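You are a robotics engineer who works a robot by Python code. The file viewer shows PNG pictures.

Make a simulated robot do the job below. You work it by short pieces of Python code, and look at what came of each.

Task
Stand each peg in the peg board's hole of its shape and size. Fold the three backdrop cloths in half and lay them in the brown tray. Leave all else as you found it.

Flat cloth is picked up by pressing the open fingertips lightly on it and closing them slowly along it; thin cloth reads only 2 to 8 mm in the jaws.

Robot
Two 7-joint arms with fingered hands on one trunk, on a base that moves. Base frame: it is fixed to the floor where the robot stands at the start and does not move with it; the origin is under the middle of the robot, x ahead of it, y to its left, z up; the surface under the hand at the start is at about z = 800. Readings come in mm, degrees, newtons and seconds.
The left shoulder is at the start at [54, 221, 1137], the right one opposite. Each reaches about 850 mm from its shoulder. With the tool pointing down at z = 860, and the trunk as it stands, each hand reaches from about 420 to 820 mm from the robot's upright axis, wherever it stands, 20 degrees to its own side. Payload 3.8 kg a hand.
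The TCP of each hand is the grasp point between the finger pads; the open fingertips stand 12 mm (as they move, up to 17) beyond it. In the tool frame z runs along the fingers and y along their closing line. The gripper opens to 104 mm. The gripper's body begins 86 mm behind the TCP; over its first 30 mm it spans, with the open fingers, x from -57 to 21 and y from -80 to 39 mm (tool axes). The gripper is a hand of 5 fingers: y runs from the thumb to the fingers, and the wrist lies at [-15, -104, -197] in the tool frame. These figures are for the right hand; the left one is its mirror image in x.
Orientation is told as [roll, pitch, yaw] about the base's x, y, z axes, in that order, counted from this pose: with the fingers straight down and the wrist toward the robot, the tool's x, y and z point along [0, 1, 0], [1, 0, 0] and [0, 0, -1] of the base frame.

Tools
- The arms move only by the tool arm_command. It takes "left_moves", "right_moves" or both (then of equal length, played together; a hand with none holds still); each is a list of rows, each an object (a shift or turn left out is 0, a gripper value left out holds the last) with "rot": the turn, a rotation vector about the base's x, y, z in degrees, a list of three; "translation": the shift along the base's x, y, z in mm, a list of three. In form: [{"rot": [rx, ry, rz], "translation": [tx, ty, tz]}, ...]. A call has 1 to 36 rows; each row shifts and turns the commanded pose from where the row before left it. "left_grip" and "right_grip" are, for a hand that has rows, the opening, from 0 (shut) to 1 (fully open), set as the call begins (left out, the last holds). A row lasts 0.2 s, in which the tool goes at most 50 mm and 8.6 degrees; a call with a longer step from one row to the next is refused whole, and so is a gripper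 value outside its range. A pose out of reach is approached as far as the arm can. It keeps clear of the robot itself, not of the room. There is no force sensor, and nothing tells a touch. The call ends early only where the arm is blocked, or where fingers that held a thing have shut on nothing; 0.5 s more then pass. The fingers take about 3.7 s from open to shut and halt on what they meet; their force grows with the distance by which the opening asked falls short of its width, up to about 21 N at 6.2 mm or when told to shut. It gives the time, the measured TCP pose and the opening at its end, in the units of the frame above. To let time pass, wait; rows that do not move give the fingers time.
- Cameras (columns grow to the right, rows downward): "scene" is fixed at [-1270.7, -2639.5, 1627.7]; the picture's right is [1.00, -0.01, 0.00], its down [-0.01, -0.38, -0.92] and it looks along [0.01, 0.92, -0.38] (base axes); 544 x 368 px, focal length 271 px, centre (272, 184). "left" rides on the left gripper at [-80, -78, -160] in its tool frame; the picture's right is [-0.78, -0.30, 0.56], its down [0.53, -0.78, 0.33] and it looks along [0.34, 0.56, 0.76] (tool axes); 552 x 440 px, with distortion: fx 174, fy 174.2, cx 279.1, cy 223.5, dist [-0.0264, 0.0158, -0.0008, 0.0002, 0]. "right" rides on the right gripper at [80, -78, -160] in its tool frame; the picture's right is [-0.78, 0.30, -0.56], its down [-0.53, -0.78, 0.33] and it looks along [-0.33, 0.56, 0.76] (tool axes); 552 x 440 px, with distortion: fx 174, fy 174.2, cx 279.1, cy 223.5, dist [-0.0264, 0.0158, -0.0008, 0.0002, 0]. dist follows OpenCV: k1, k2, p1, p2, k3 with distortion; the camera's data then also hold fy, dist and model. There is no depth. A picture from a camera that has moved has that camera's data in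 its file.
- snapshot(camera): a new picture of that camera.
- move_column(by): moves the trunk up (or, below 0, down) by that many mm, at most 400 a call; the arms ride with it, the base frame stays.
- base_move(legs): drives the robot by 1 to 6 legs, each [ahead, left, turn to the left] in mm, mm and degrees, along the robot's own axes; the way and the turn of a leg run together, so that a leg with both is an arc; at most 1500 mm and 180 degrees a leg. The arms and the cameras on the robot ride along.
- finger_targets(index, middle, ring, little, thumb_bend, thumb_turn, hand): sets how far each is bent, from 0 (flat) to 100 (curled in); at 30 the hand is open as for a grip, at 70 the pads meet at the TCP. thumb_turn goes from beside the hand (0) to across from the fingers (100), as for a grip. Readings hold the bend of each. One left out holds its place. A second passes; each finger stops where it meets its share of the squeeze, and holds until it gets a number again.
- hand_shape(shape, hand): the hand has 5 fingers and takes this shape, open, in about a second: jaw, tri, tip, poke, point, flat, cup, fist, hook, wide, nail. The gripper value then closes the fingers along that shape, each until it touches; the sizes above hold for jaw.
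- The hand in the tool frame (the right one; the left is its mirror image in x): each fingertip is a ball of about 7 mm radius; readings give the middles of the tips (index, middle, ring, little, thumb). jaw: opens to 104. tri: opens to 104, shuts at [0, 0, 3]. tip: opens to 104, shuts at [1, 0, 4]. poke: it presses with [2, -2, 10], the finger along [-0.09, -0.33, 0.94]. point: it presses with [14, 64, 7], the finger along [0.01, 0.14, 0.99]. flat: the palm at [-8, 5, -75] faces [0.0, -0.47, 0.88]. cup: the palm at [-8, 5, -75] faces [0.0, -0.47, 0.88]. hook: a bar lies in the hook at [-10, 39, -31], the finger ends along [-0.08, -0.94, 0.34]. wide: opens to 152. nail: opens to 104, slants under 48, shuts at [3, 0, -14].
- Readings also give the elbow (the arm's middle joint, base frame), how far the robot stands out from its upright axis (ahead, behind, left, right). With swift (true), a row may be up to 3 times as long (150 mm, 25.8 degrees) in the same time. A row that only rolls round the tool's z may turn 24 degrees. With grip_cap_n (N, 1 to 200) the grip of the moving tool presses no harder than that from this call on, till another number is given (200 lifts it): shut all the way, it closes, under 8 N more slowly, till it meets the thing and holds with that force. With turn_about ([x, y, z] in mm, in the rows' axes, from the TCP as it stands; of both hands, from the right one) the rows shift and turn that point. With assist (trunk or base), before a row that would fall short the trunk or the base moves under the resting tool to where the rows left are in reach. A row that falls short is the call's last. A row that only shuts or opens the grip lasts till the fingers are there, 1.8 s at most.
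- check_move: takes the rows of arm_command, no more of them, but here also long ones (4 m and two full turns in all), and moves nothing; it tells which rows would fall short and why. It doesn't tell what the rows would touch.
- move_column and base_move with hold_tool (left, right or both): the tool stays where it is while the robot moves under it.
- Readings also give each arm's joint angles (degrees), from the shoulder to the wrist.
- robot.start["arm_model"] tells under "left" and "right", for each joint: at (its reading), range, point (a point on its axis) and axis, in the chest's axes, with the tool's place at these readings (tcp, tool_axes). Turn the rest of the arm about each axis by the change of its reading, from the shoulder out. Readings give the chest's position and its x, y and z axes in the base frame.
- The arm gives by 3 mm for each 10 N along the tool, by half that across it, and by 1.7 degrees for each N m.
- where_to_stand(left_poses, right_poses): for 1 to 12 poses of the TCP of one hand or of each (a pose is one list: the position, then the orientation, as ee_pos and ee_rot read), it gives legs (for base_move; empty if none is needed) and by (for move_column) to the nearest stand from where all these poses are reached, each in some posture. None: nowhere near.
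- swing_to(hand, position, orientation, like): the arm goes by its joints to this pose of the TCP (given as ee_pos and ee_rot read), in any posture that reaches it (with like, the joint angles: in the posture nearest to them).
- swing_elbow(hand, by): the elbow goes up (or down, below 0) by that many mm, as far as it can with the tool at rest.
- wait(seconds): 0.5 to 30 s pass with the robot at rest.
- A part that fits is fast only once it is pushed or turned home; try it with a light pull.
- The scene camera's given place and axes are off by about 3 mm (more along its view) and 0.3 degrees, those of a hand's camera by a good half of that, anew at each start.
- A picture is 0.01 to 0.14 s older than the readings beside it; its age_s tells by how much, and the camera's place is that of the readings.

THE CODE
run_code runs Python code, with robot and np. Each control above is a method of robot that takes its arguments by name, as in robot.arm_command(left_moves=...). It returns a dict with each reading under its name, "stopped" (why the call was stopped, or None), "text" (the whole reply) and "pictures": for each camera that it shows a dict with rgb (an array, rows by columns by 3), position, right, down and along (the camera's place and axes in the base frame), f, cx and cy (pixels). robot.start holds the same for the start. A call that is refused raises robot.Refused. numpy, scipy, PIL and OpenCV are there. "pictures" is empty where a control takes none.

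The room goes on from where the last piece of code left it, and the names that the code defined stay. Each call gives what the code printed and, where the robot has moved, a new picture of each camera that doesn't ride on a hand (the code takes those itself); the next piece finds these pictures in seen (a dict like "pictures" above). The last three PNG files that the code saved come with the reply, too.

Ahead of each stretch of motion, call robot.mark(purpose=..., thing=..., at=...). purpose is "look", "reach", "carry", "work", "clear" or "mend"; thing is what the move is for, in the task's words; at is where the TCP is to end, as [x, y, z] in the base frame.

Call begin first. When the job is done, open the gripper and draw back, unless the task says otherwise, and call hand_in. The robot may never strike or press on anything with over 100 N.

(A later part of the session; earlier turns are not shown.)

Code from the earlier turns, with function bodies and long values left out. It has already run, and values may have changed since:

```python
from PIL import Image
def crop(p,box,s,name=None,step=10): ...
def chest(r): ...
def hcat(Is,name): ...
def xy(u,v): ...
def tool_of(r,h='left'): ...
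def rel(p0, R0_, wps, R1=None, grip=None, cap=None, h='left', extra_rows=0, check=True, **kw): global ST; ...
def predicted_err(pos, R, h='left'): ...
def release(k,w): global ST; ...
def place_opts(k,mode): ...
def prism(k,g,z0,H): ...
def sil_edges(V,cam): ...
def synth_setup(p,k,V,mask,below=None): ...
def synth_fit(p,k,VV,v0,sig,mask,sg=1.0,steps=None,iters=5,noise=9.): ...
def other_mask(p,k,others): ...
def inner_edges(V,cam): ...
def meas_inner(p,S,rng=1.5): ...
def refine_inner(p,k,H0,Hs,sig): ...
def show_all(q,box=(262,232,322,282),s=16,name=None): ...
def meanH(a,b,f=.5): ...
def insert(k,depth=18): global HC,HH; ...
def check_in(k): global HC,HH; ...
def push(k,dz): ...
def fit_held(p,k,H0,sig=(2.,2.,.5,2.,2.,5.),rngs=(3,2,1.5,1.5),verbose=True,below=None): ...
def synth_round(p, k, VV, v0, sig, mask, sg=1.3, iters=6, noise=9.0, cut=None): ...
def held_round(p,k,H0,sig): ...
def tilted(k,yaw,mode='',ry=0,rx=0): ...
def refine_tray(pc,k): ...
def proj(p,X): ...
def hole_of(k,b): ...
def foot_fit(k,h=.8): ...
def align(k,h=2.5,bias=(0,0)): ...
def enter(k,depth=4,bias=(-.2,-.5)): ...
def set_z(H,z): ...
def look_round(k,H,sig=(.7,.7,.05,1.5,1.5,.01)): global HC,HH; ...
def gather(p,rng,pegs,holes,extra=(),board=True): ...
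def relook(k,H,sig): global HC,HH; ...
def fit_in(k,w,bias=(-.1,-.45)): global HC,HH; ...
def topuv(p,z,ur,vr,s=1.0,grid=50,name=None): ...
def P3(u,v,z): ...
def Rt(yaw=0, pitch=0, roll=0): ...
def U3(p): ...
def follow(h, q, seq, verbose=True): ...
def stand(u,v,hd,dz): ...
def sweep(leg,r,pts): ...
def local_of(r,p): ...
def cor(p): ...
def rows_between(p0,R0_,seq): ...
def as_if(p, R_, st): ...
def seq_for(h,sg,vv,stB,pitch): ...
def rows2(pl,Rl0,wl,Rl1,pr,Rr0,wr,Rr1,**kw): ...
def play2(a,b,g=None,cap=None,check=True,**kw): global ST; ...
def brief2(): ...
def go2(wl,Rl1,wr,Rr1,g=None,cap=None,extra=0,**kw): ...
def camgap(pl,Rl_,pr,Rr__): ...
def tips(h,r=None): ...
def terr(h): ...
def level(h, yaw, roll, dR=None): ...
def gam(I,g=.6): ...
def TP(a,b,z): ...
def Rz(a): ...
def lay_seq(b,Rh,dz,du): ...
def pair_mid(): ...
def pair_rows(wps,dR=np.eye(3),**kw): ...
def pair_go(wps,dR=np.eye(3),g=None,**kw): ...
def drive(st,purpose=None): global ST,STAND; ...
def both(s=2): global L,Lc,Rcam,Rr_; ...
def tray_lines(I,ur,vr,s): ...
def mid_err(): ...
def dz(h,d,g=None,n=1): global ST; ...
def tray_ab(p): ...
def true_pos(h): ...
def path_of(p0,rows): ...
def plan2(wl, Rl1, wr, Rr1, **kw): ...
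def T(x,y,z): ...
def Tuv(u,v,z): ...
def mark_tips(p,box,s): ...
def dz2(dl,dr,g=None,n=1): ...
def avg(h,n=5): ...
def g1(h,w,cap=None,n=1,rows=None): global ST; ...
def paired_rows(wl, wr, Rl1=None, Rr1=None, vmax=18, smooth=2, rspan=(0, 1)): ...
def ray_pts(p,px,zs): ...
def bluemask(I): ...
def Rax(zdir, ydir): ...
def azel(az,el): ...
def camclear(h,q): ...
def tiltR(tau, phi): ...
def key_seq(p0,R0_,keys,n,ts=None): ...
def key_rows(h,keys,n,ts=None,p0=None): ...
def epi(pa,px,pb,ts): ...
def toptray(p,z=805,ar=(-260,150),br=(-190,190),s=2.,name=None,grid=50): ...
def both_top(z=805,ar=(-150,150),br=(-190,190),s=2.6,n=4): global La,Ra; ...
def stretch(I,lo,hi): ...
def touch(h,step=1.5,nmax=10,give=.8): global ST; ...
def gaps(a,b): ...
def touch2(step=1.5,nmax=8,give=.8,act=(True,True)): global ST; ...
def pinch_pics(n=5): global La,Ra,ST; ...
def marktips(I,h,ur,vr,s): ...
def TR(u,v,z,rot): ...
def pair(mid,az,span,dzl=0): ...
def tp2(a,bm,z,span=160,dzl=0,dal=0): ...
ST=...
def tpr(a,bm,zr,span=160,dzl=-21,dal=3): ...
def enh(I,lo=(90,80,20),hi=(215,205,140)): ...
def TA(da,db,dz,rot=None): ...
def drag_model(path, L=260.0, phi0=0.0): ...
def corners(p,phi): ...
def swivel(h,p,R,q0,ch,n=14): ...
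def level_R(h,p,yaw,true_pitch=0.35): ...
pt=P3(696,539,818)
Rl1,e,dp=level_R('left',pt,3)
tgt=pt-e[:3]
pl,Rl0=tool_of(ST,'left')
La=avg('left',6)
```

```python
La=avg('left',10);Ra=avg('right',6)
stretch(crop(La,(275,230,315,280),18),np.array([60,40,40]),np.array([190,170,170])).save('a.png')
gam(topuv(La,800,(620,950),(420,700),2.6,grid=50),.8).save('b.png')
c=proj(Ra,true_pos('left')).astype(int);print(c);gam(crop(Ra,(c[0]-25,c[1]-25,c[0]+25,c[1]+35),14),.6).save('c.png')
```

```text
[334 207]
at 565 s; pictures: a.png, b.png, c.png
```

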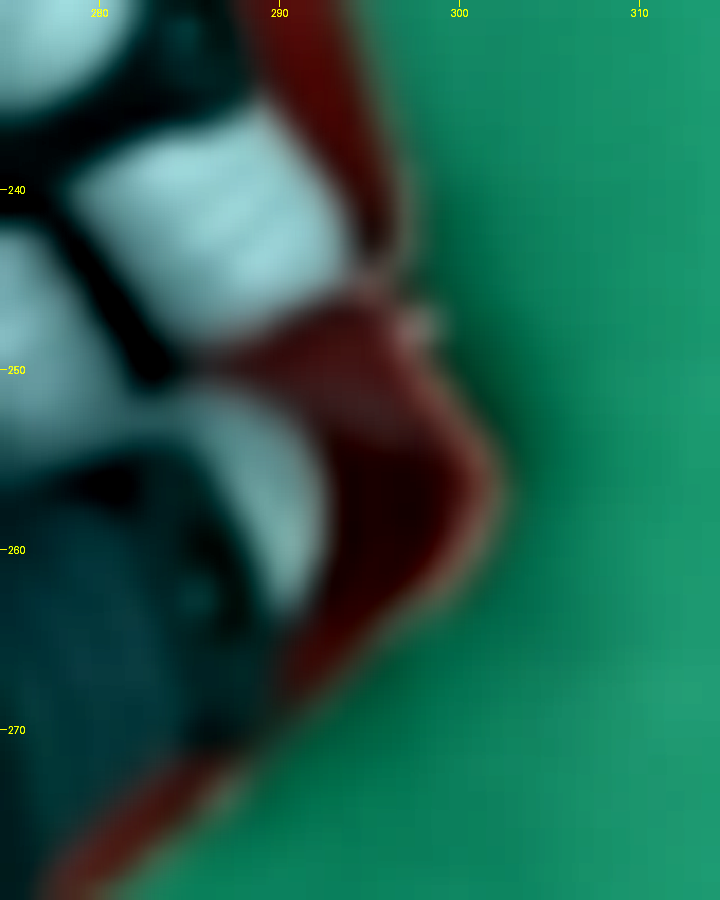

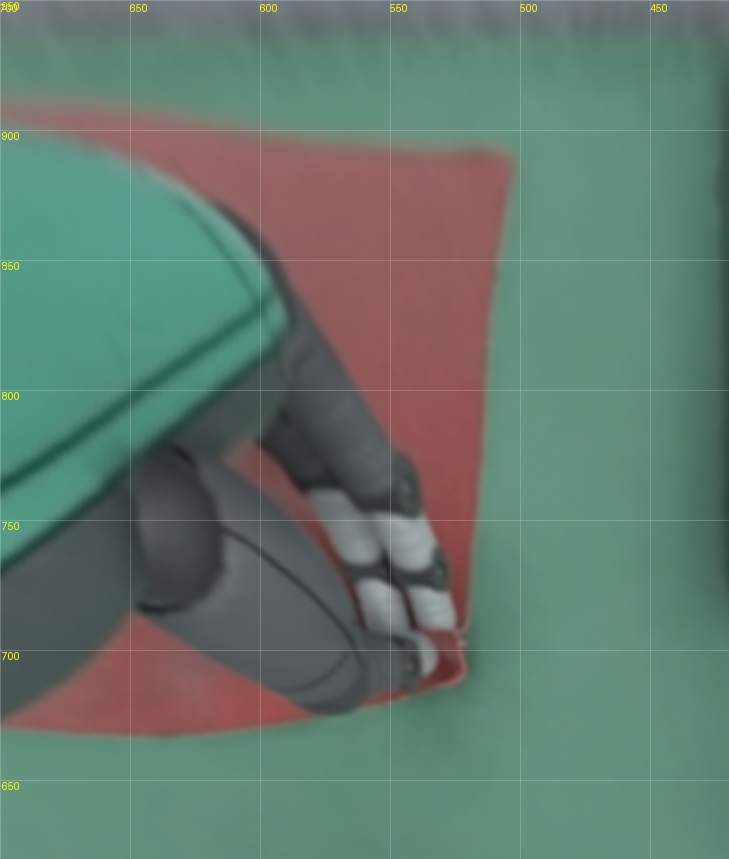

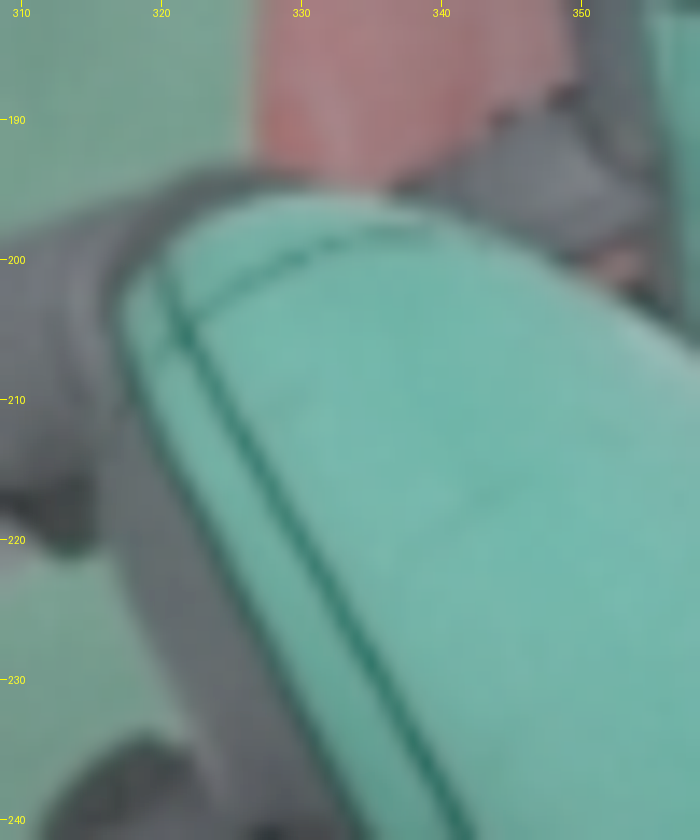

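```python
g1('left',0,cap=10,n=2)
g1('left',None,rows=[T(0,0,5),T(0,0,7),T(0,0,5)])
La=avg('left',8)
gam(crop(La,(255,215,335,295),10),.55).save('a.png')
```

```text
left dz 0.3 w 6.6 [69.0, 70.0, 100.0, 100.0, 68.0, 100.0] [[-8.2, 9.2, 4.0], [9.1, 6.5, 3.1], [-0.9, -5.6, 0.2]] None 565.2
left dz 15.5 w 6.6 [69.0, 70.0, 100.0, 100.0, 67.0, 100.0] [[-8.2, 9.2, 4.0], [9.1, 6.5, 3.1], [-0.2, -6.0, 0.9]] None 566.2
at 566 s; pictures: scene, a.png
```

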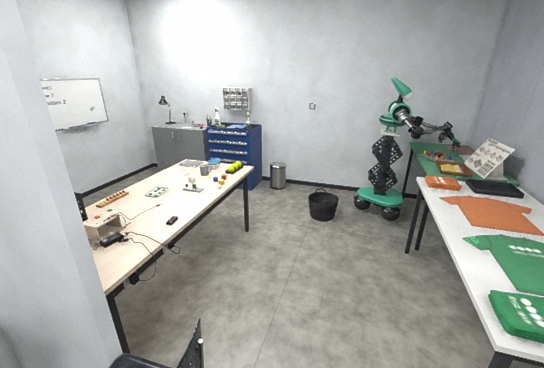

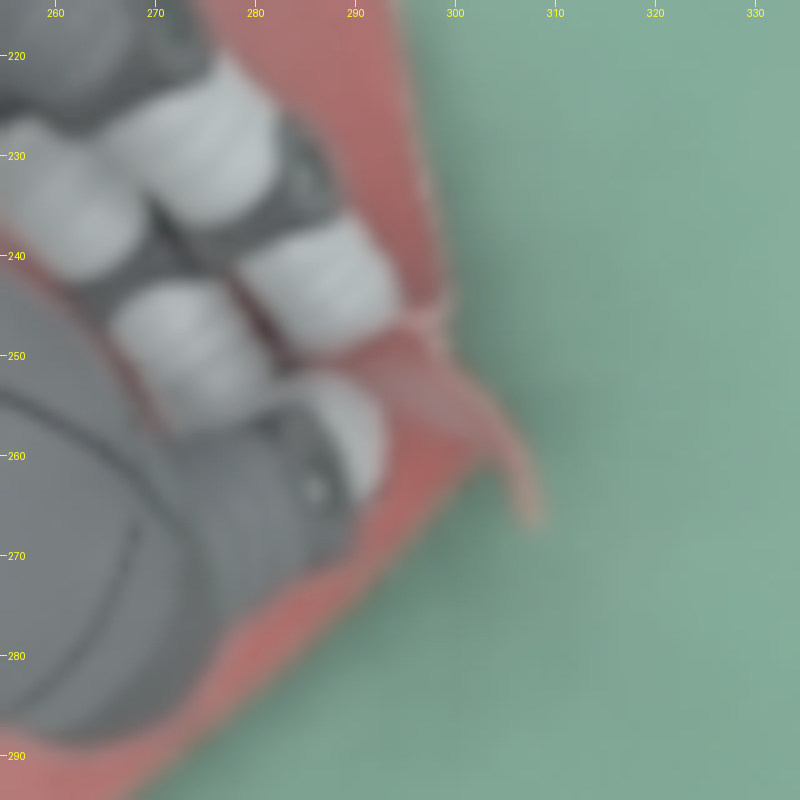

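```python
p0=true_pos('left');R0_=tool_of(ST,'left')[1];print(U3(p0))
tgt=P3(505,538,823)
robot.mark(purpose='carry',thing='red backdrop cloth: draw it within reach',at=[float(v) for v in tgt])
rel(p0,R0_,[P3(600,545,823),tgt],Rt(-50,0,0),h='left',vmax=16)
La=avg('left',5);Ra=avg('right',4)
gam(topuv(La,800,(400,950),(380,900),1.6,grid=50),.8).save('a.png')
gam(topuv(Ra,800,(400,950),(380,900),1.6,grid=50),.8).save('b.png')
gam(crop(La,(255,215,335,295),8),.55).save('c.png');print(ST['stands out'],U3(ST['left_elbow']))
```

```text
[698.62 537.65 824.41]
t 569.7 left [656.7, 347.1, 831.1] [0.1, 0.1, -68.4] w 6.6 q [48.1, 48.9, -66.4, 92.2, 69.9, -43.1, -14.3] elb [442.9, 708.0, 1104.0] chest z 1247.2  
[560.0, 360.0, 500.0, 510.0] [ 192.53  812.62 1104.  ]
at 570 s; pictures: scene, a.png, b.png, c.png
```

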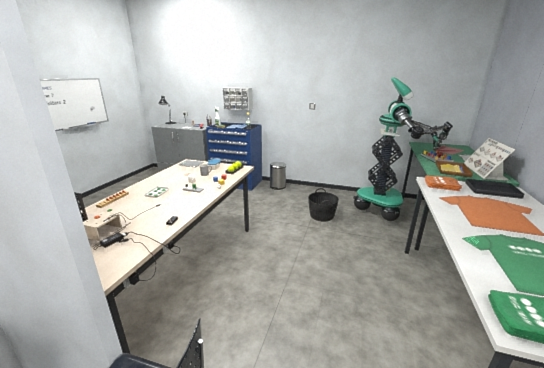

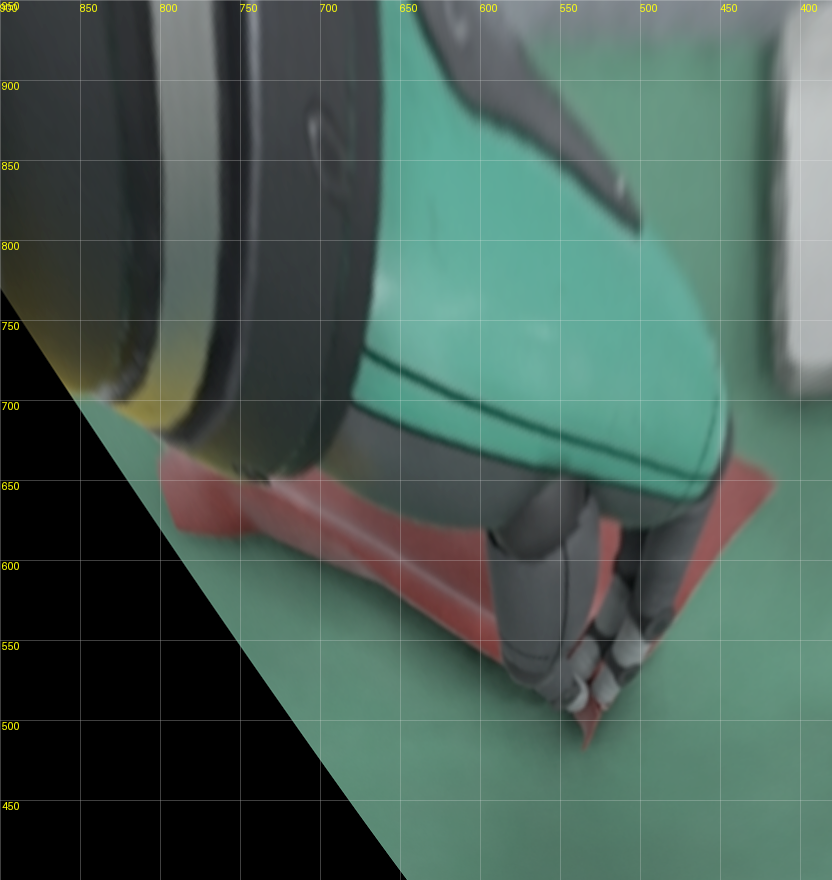

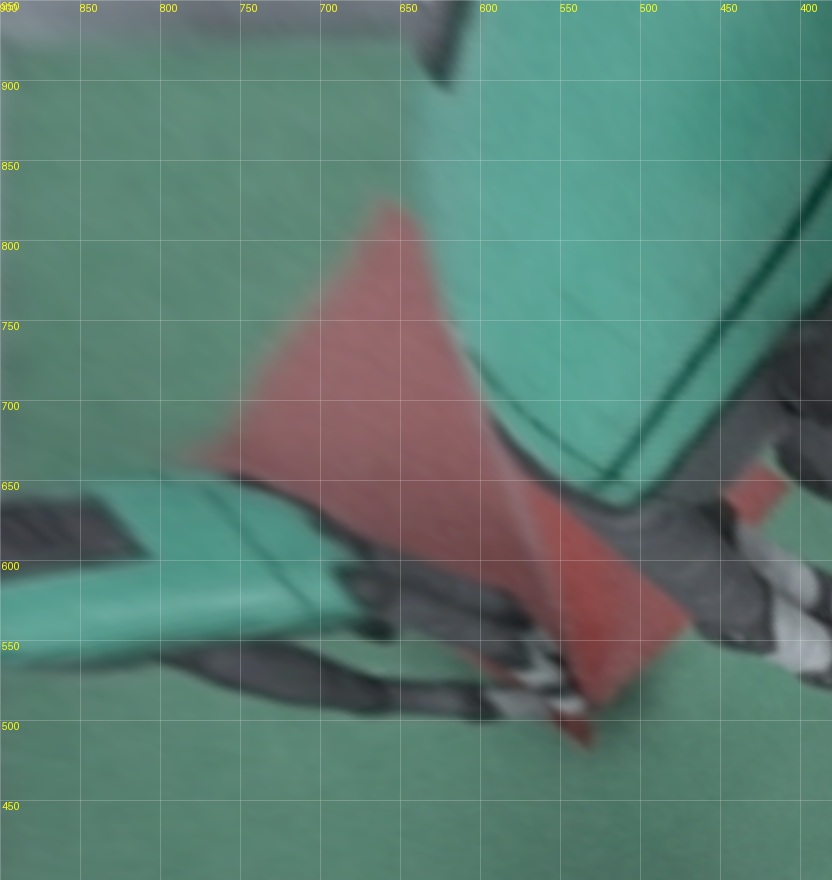

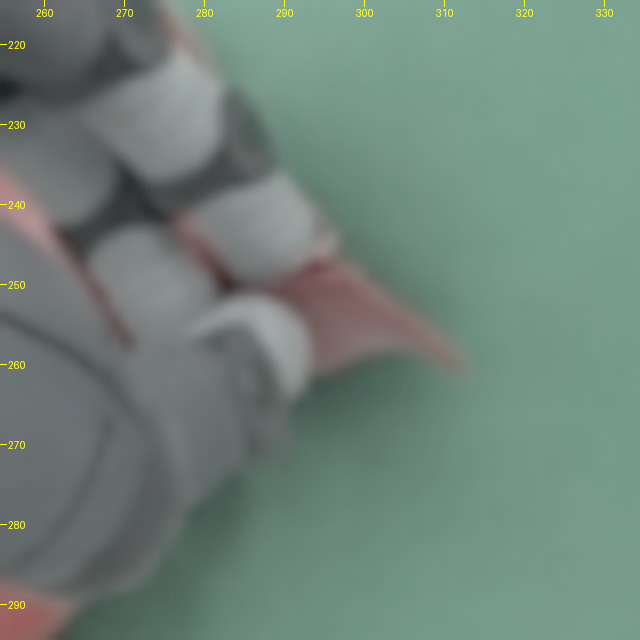

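```python
robot.mark(purpose='carry',thing='red backdrop cloth: draw it within reach',at=[float(v) for v in P3(419,646,823)])
drive((-18,374,15))
La=avg('left',5);Ra=avg('right',5)
gam(topuv(La,800,(330,850),(350,880),1.6,grid=50),.8).save('a.png')
gam(topuv(Ra,800,(330,850),(350,880),1.6,grid=50),.8).save('b.png')
gam(crop(La,(255,215,335,295),8),.55).save('c.png')
```

```text
stand [-20. 376.] 15.1 None
left uvz [426.9 652.4 830.9] rpy [0.0, 0.1, -53.2] w 6.6 q [ 48.  49. -66.  92.  70. -43. -14.] elb [  48.  833. 1104.] bend [69.0, 70.0, 100.0, 100.0, 67.0, 100.0]
right uvz [459.  323.4 959. ] rpy [0.1, 0.2, 82.4] w 48.4 q [ 41.  50. -38. 101.  90. -80. -53.] elb [ 257.    2. 1102.] bend [51.0, 51.0, 95.0, 96.0, 53.0, 100.0]
t 571.1 chest z 1247.4 out [560.0, 370.0, 500.0, 510.0]
at 571 s; pictures: scene, a.png, b.png, c.png
```

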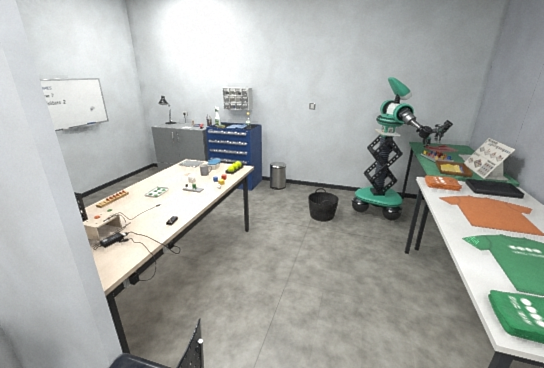

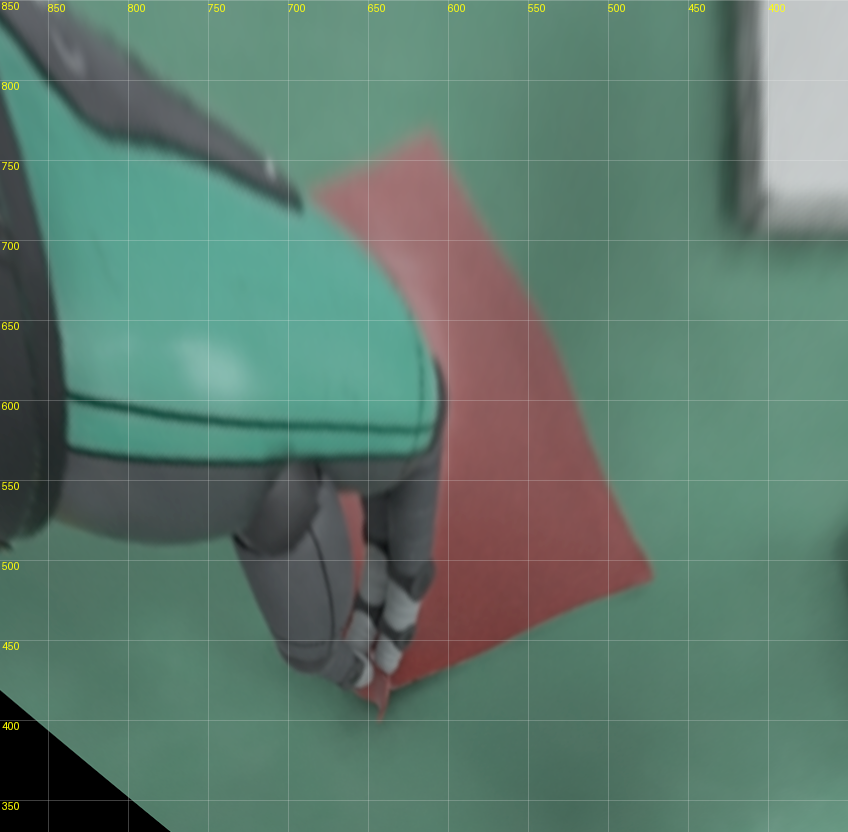

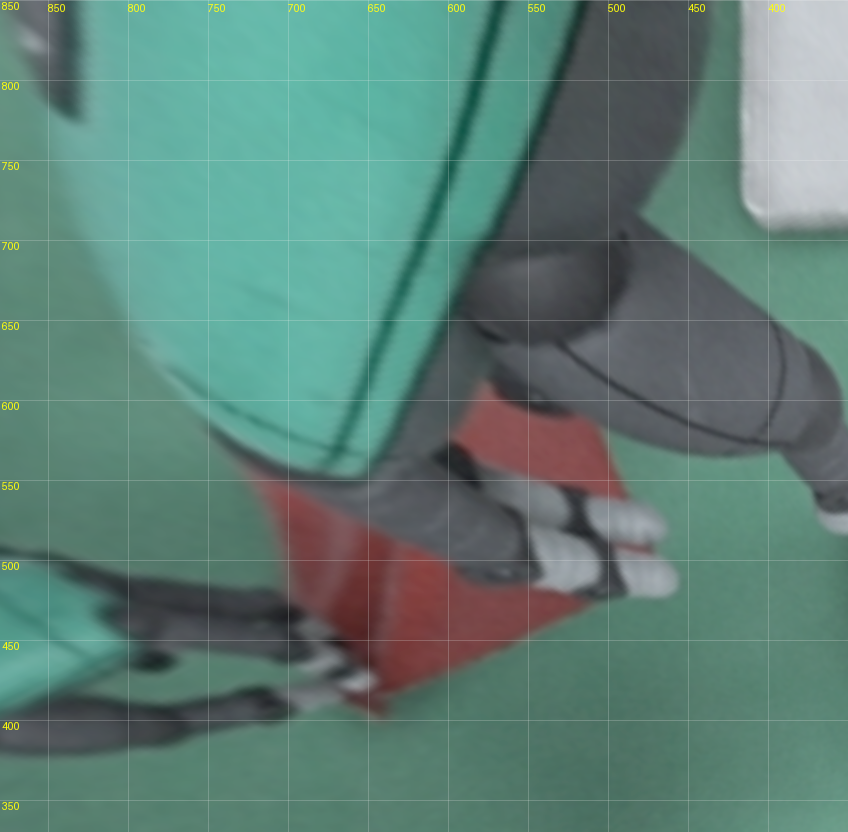

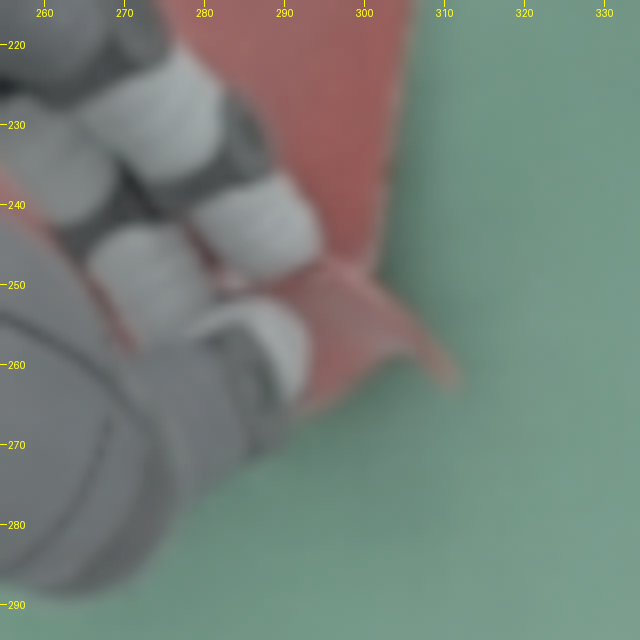

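```python
pt=P3(495,515,819);Rr1,e,dp=level_R('right',pt,111,0.2);print(e,dp)
tgt=pt-e[:3]
robot.mark(purpose='reach',thing='red backdrop cloth, second corner',at=[float(v) for v in tgt])
pl,Rl0=tool_of(ST,'left');pr,Rr0=tool_of(ST,'right')
a,b=rows2(pl,Rl0,[pl+np.array([0,0,-3.])],Rt(-60,0,0),pr,Rr0,[P3(485,450,915),tgt+np.array([0,0,35.]),tgt],Rr1,vmax=25,rspan=(0,.8),blend=30)
if gaps(a,b)>90:play2(a,b,g=(None,48),cap=10)
La=avg('left',4);Ra=avg('right',5)
marktips(gam(topuv(Ra,800,(420,570),(440,590),6,grid=10),.8),'right',(420,570),(440,590),6).save('a.png')
gam(crop(La,(255,215,335,295),8),.55).save('c.png');print(ST['right_fingertips'])
```

```text
[-0.09  4.38  2.93  0.52 -0.14  0.35] 0.5168095545848067
camgap [421, 410, 395, 381, 367, 353, 340, 329, 319, 308, 300, 300, 300]
left uvz [427.3 652.  828.1] rpy [-0.1, 0.0, -78.7] w 6.6 q [ 50.  43. -64.  79.  92. -55. -56.] elb [  74.  817. 1099.] bend [69.0, 70.0, 100.0, 100.0, 67.0, 100.0]
right uvz [496.3 510.6 815.9] rpy [0.1, 0.1, 92.4] w 48.0 q [ 54.   9. -52.  47.  78. -71. -76.] elb [ 299.  212. 1076.] bend [51.0, 52.0, 95.0, 96.0, 51.0, 100.0]
t 574.8 chest z 1247.4 out [610.0, 370.0, 480.0, 340.0] 
right [475.9 540.7 814.5]
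right [491.6 545.9 814.7]
right [506.1 485.1 815.4]
[[8.3, 31.1, 4.3], [-8.2, 30.3, 4.1], [-25.5, -7.0, -55.4], [-36.3, -7.4, -62.5], [0.2, -31.7, 3.5]]
at 575 s; pictures: scene, a.png, c.png
```

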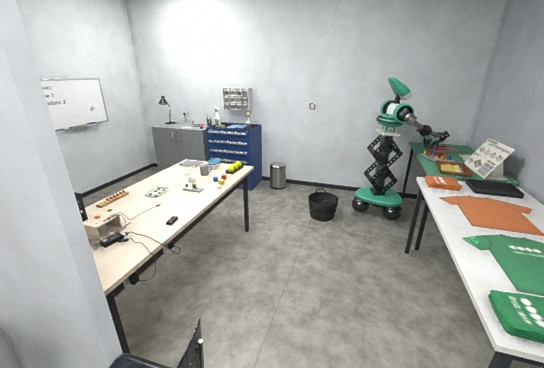

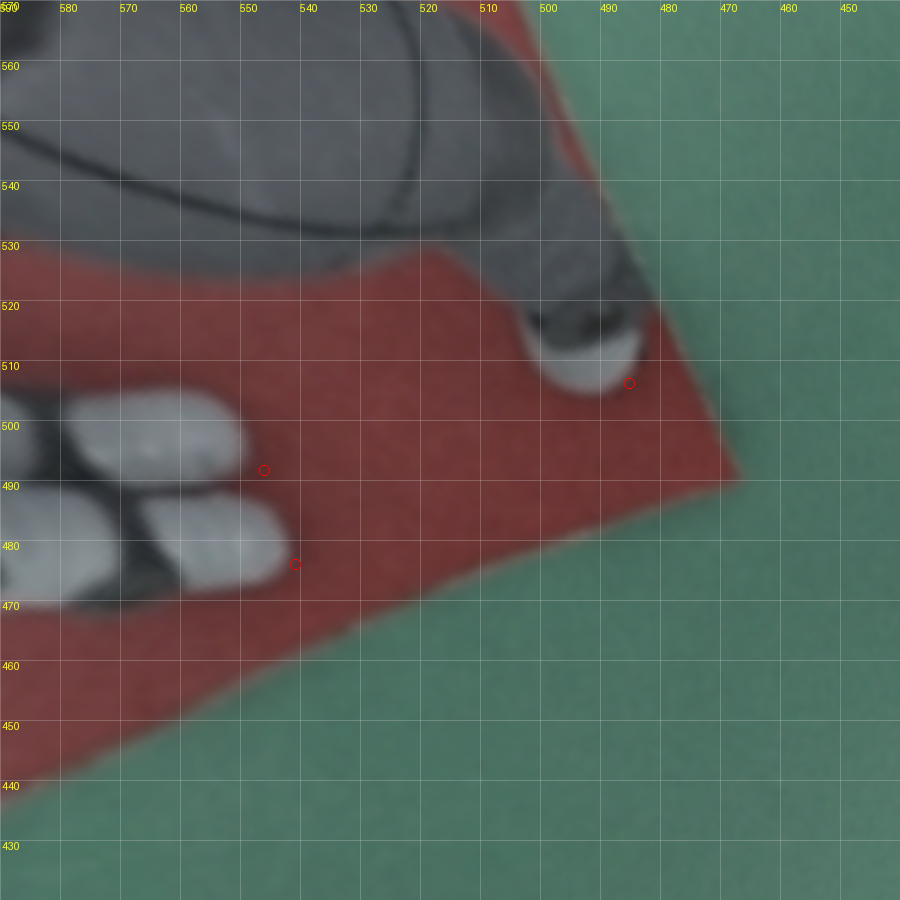

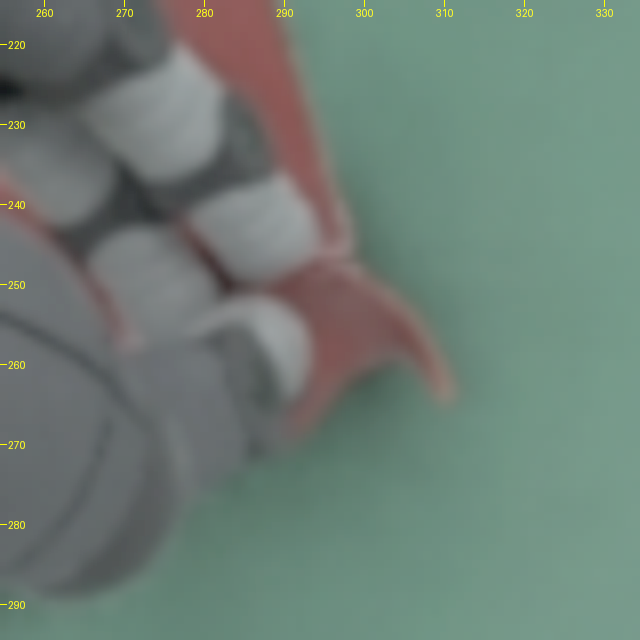

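```python
g1('right',None,rows=[Tuv(2,-3.5,-4.7)])
touch('right',step=1.1,nmax=7,give=1.6)
print(ST['right_fingertips'],ST['right_ee_rot'])
d=azel(-66,0)*18
g1('left',None,rows=[Tuv(d[0]*.5,d[1]*.5,0),Tuv(d[0]*.5,d[1]*.5,0)])
g1('right',7,cap=20,n=3)
La=avg('left',4);Ra=avg('right',6)
gam(crop(Ra,(230,215,310,295),10),.5).save('b.png')
c=proj(La,true_pos('right')).astype(int);gam(crop(La,(c[0]-45,c[1]-45,c[0]+45,c[1]+65),8),.55).save('a.png')
```

```text
right dz -4.2 w 48.0 [51.0, 52.0, 95.0, 96.0, 51.0, 100.0] [[8.3, 31.1, 4.3], [-8.2, 30.3, 4.1], [0.2, -31.7, 3.5]] None 575.5
810.7 0.1 | 808.9 -0.6 | 808.5 0.1 | 808.4 1.1 | 808.4 2.2 | 
[[8.3, 31.1, 4.3], [-8.2, 30.3, 4.1], [-25.5, -7.0, -55.4], [-36.3, -7.4, -62.5], [0.2, -31.7, 3.5]] [0.0, 0.1, 92.4]
left dz -0.7 w 6.6 [69.0, 70.0, 100.0, 100.0, 67.0, 100.0] [[-8.2, 9.2, 4.0], [9.1, 6.5, 3.1], [-1.3, -6.3, 1.3]] None 579.1
right dz -0.9 w 8.6 [70.0, 72.0, 100.0, 100.0, 66.0, 100.0] [[9.0, 8.2, 3.4], [-10.7, 3.4, 0.7], [2.1, -5.7, -0.1]] None 580.8
at 581 s; pictures: scene, b.png, a.png
```

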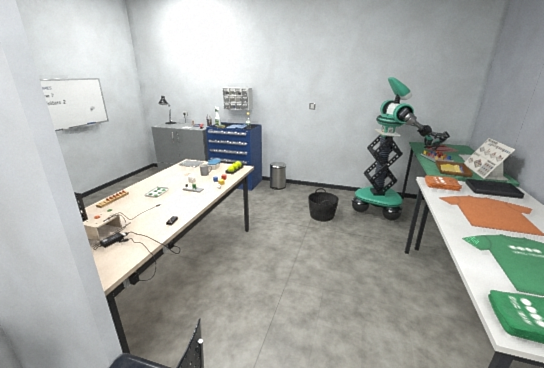

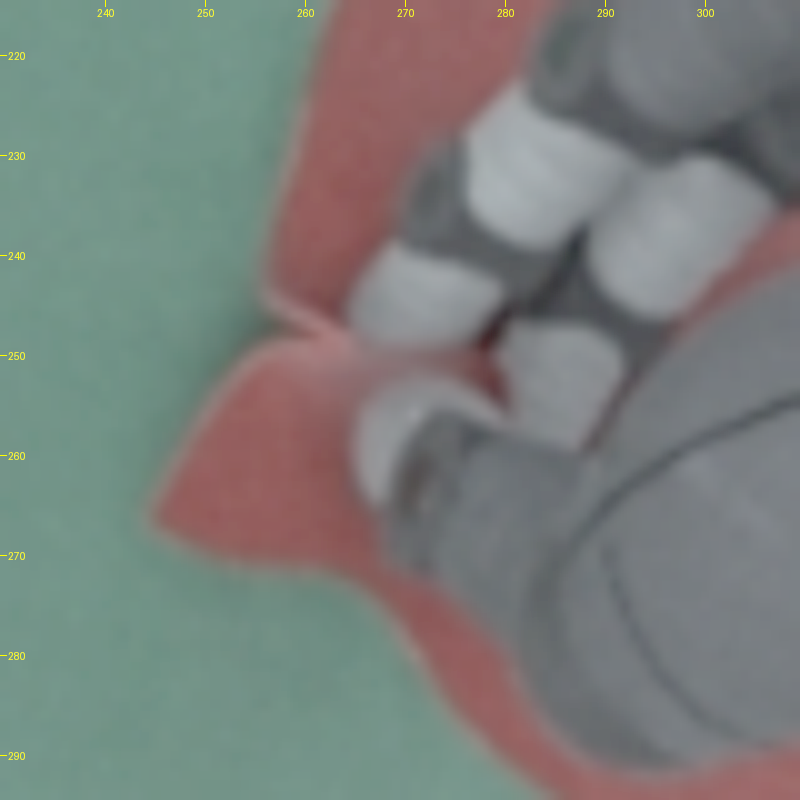

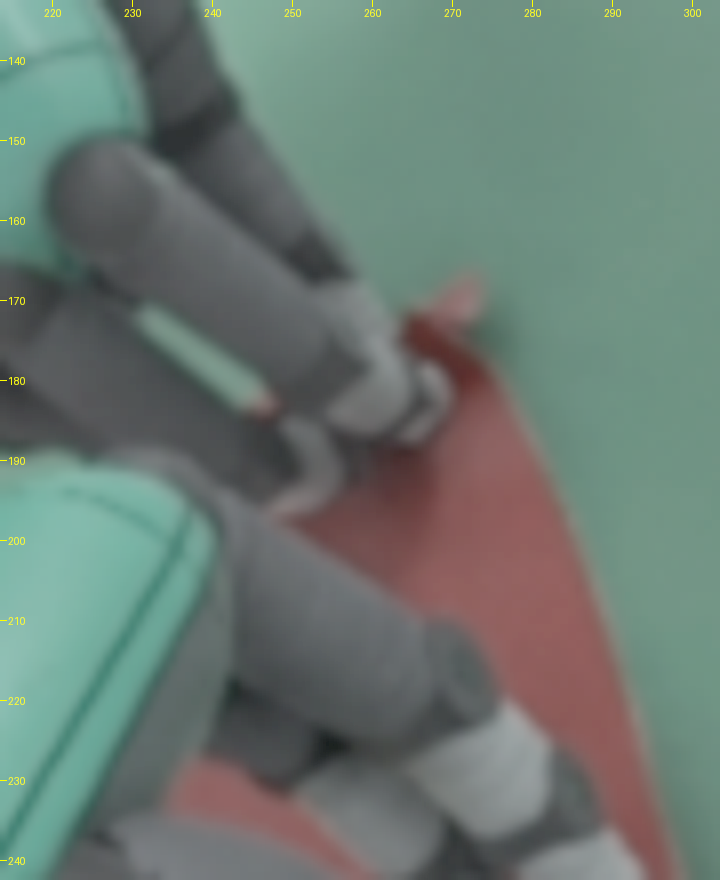

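```python
g1('right',0,cap=10,n=2)
d=azel(114,0)*5
play2([Tuv(d[0],d[1],2),Tuv(d[0],d[1],4),T(0,0,4)],[T(0,0,7),T(0,0,9),T(0,0,7)],check=False)
La=avg('left',4);Ra=avg('right',6)
hcat([gam(crop(La,(255,215,335,295),8),.55),gam(crop(Ra,(230,215,310,295),8),.5)],'b.png')
hcat([gam(Image.fromarray(La['rgb']),.7),gam(Image.fromarray(Ra['rgb']),.7)],'a.png')
print(U3(true_pos('left')),U3(true_pos('right')),np.linalg.norm(true_pos('left')-true_pos('right')),ST['right_fingertips'])
```

```text
right dz 1.1 w 4.7 [70.0, 71.0, 100.0, 100.0, 67.0, 100.0] [[8.9, 6.6, 3.7], [-10.0, 3.1, 2.1], [2.1, -6.5, 1.8]] None 581.5
left uvz [430.5 644.2 837.3] rpy [-0.1, 0.0, -78.7] w 6.2 q [ 51.  43. -64.  80.  91. -56. -54.] elb [  76.  816. 1100.] bend [69.0, 70.0, 100.0, 100.0, 68.0, 100.0]
right uvz [498.3 507.7 828.6] rpy [0.0, 0.1, 92.4] w 4.3 q [ 54.  10. -51.  50.  78. -72. -74.] elb [ 301.  205. 1077.] bend [70.0, 71.0, 100.0, 100.0, 67.0, 100.0]
t 582.6 chest z 1247.4 out [610.0, 370.0, 480.0, 340.0] 
[424.98 641.82 830.32] [496.84 511.77 831.52] 148.58600703527117 [[8.9, 6.6, 3.7], [-10.0, 3.1, 2.1], [-24.2, -4.8, -64.2], [-36.9, -5.7, -69.5], [2.7, -6.0, 1.7]]
at 583 s; pictures: scene, b.png, a.png
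```

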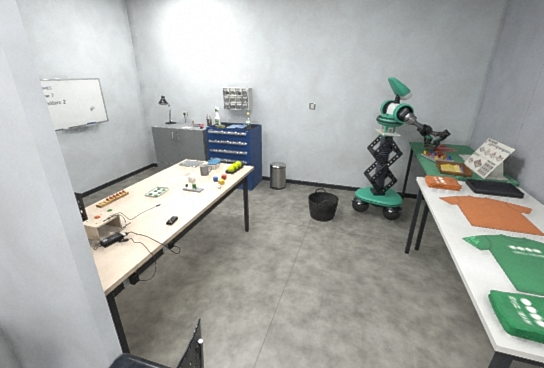

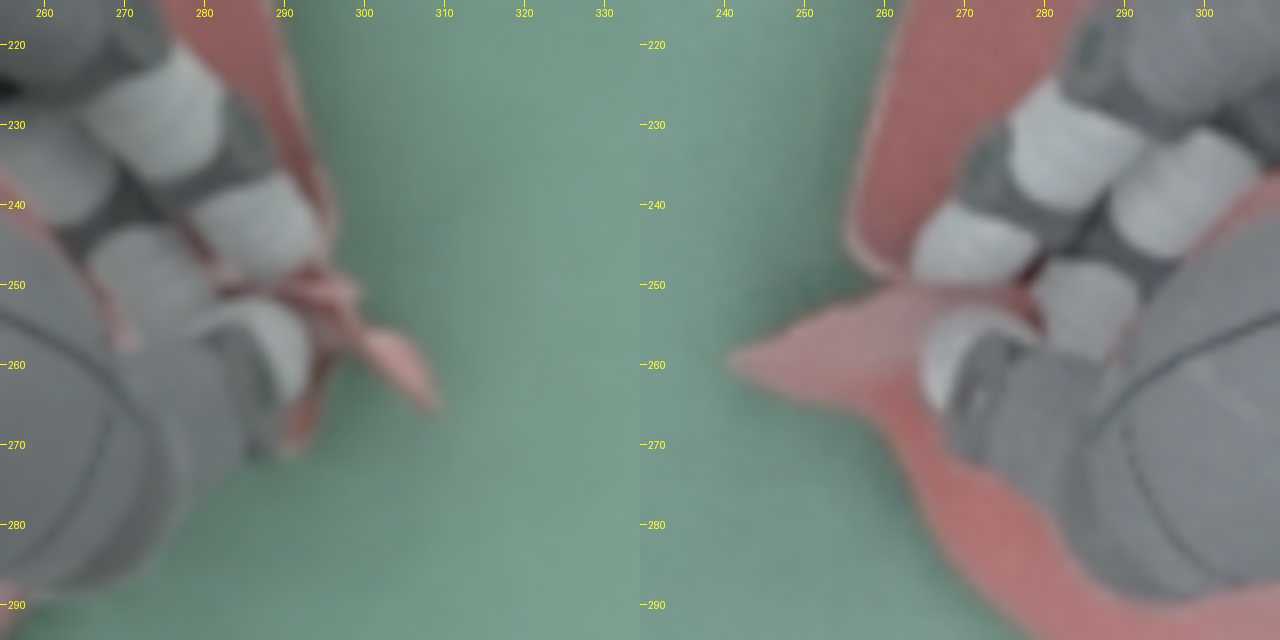

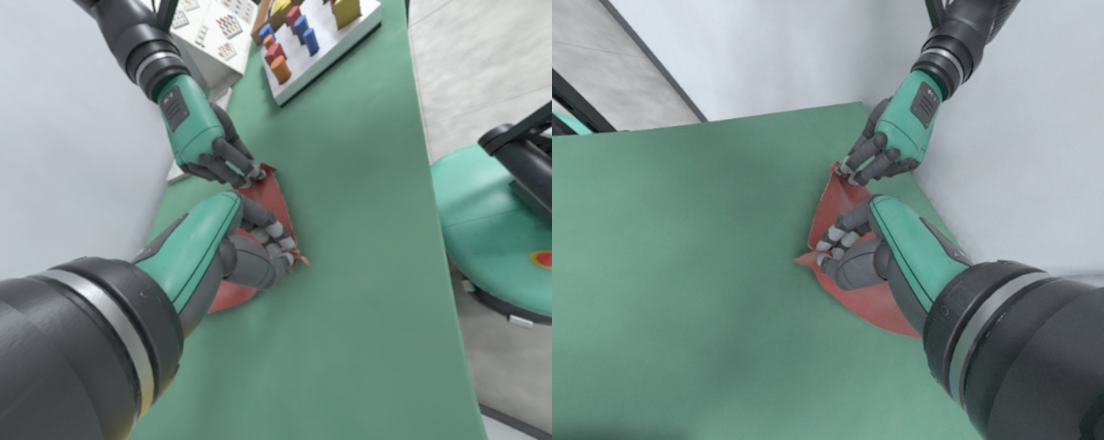

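```python
La=avg('left',10);Ra=avg('right',10)
gam(crop(La,(268,228,320,280),16),.5).save('a.png')
c=proj(Ra,true_pos('left')).astype(int);gam(crop(Ra,(c[0]-25,c[1]-25,c[0]+25,c[1]+25),16),.5).save('b.png')
c=proj(La,true_pos('right')).astype(int);gam(crop(La,(c[0]-25,c[1]-25,c[0]+25,c[1]+25),16),.5).save('c.png')
print(ST['left_fingertips'])
```

```text
[[-8.2, 9.2, 4.0], [9.1, 6.5, 3.1], [25.2, -4.3, -65.9], [37.0, -5.0, -70.1], [-0.7, -6.3, 0.7]]
at 583 s; pictures: a.png, b.png, c.png
```

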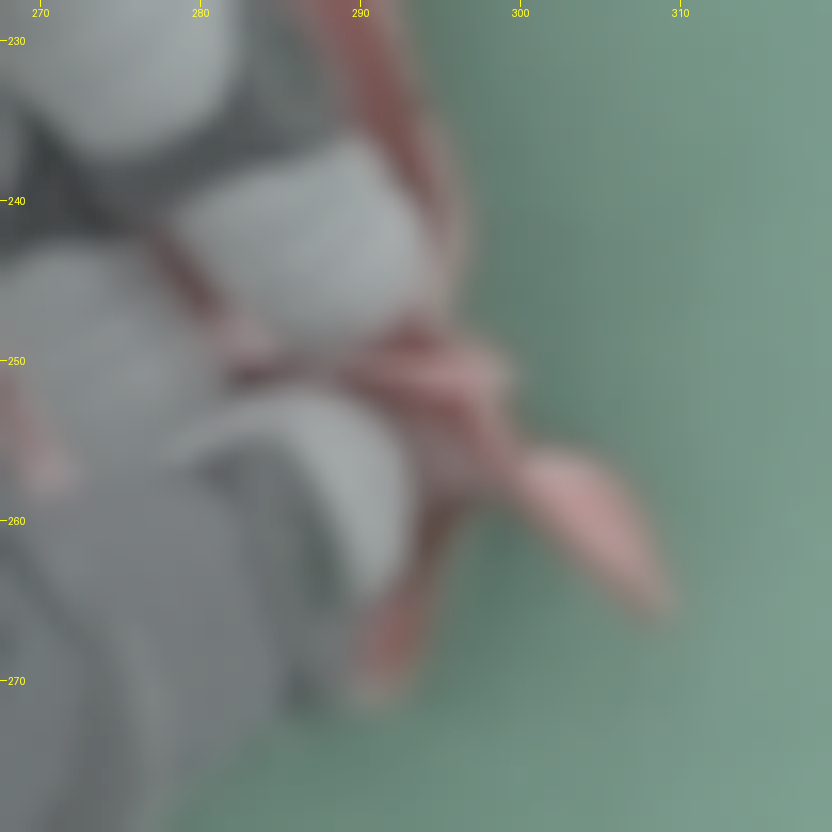

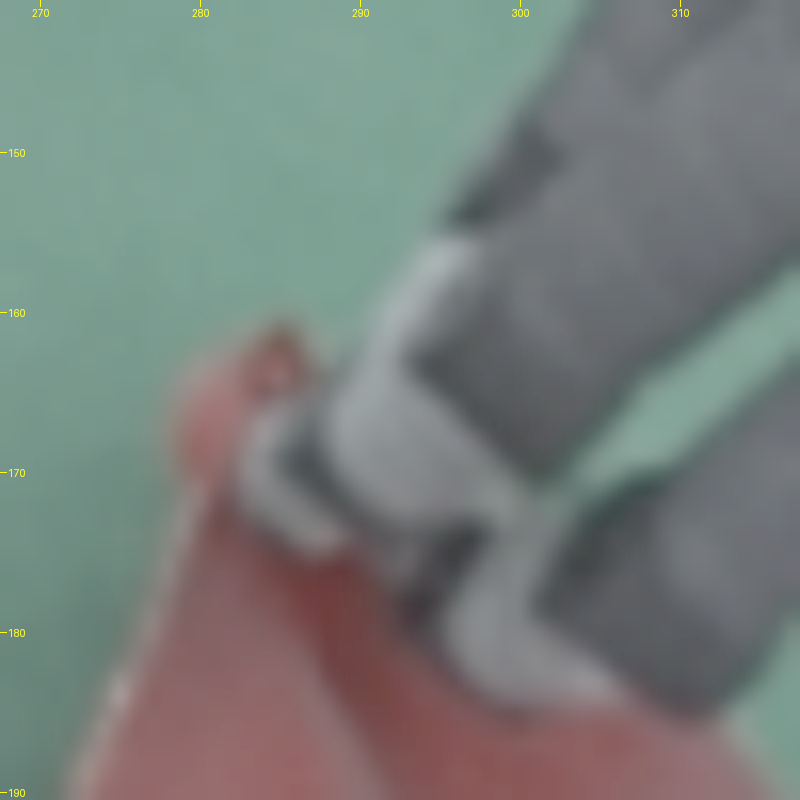

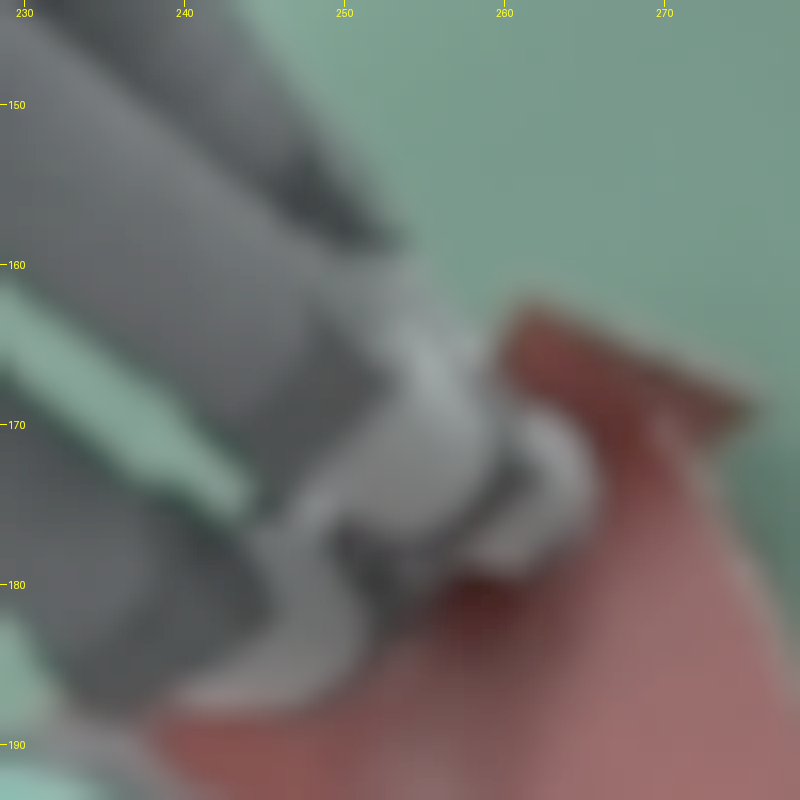

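```python
W=[pair((476,584,885),118,143),pair((512,598,985),116,143),pair((515,585,1090),114,143),pair((465,530,1190),113,143)]
robot.mark(purpose='carry',thing='red backdrop cloth',at=[float(v) for v in W[-1][0]])
a,b=paired_rows([w[0] for w in W],[w[1] for w in W],Rt(-58),Rt(104),vmax=27,rspan=(.2,1))
ch=chest(ST)
follow('left',np.array(ST['left_joint angles'],float),[(w[0],Rt(-59),ch) for w in W])
if gaps(a,b)>90:play2(a,b)
La=avg('left',4);Ra=avg('right',4)
hcat([gam(Image.fromarray(La['rgb']),.8),gam(Image.fromarray(Ra['rgb']),.8)],'a.png')
hcat([gam(crop(La,(240,205,340,305),6),.55),gam(crop(Ra,(220,205,320,305),6),.55)],'b.png')
sc=robot.snapshot(camera='scene')['pictures']['scene'];crop(sc,(380,90,470,190),8).save('c.png')
```

```text
span [149. 148. 146. 144. 143. 143. 143. 143. 143. 143. 143. 143. 143. 143. 143. 143. 143. 143.]
  left [442. 647. 885.] q [ 49.  41. -53.  83.  85. -64. -49.] e 0.0 elb [  79.  811. 1095.] mg 51
  left [481. 662. 985.] q [ 64.  39. -55.  77.  91. -73. -47.] e 0.0 elb [ 117.  813. 1143.] mg 42
  left [ 486.  650. 1090.] q [ 79.  39. -61.  77.  98. -78. -40.] e 0.0 elb [ 135.  817. 1200.] mg 37
  left [ 437.  596. 1190.] q [ 91.  42. -64.  90. 105. -81. -24.] e 0.0 elb [ 128.  828. 1251.] mg 34
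camgap [295, 293, 291, 290, 289, 288, 287, 286, 285, 283, 282, 281, 280, 279, 278, 277, 277]
left uvz [ 442.   598.4 1196.3] rpy [0.2, -0.2, -76.6] w 6.2 q [ 86.  39. -55.  89.  99. -86. -23.] elb [ 139.  819. 1232.] bend [69.0, 70.0, 100.0, 100.0, 68.0, 100.0]
right uvz [ 494.4  459.9 1187. ] rpy [0.0, 0.2, 85.1] w 4.3 q [  79.   21.  -40.   76.   88. -100.  -38.] elb [ 354.  160. 1199.] bend [70.0, 71.0, 100.0, 100.0, 67.0, 100.0]
t 586.5 chest z 1246.9 out [580.0, 370.0, 460.0, 380.0]
at 587 s; pictures: scene, a.png, b.png, c.png
```

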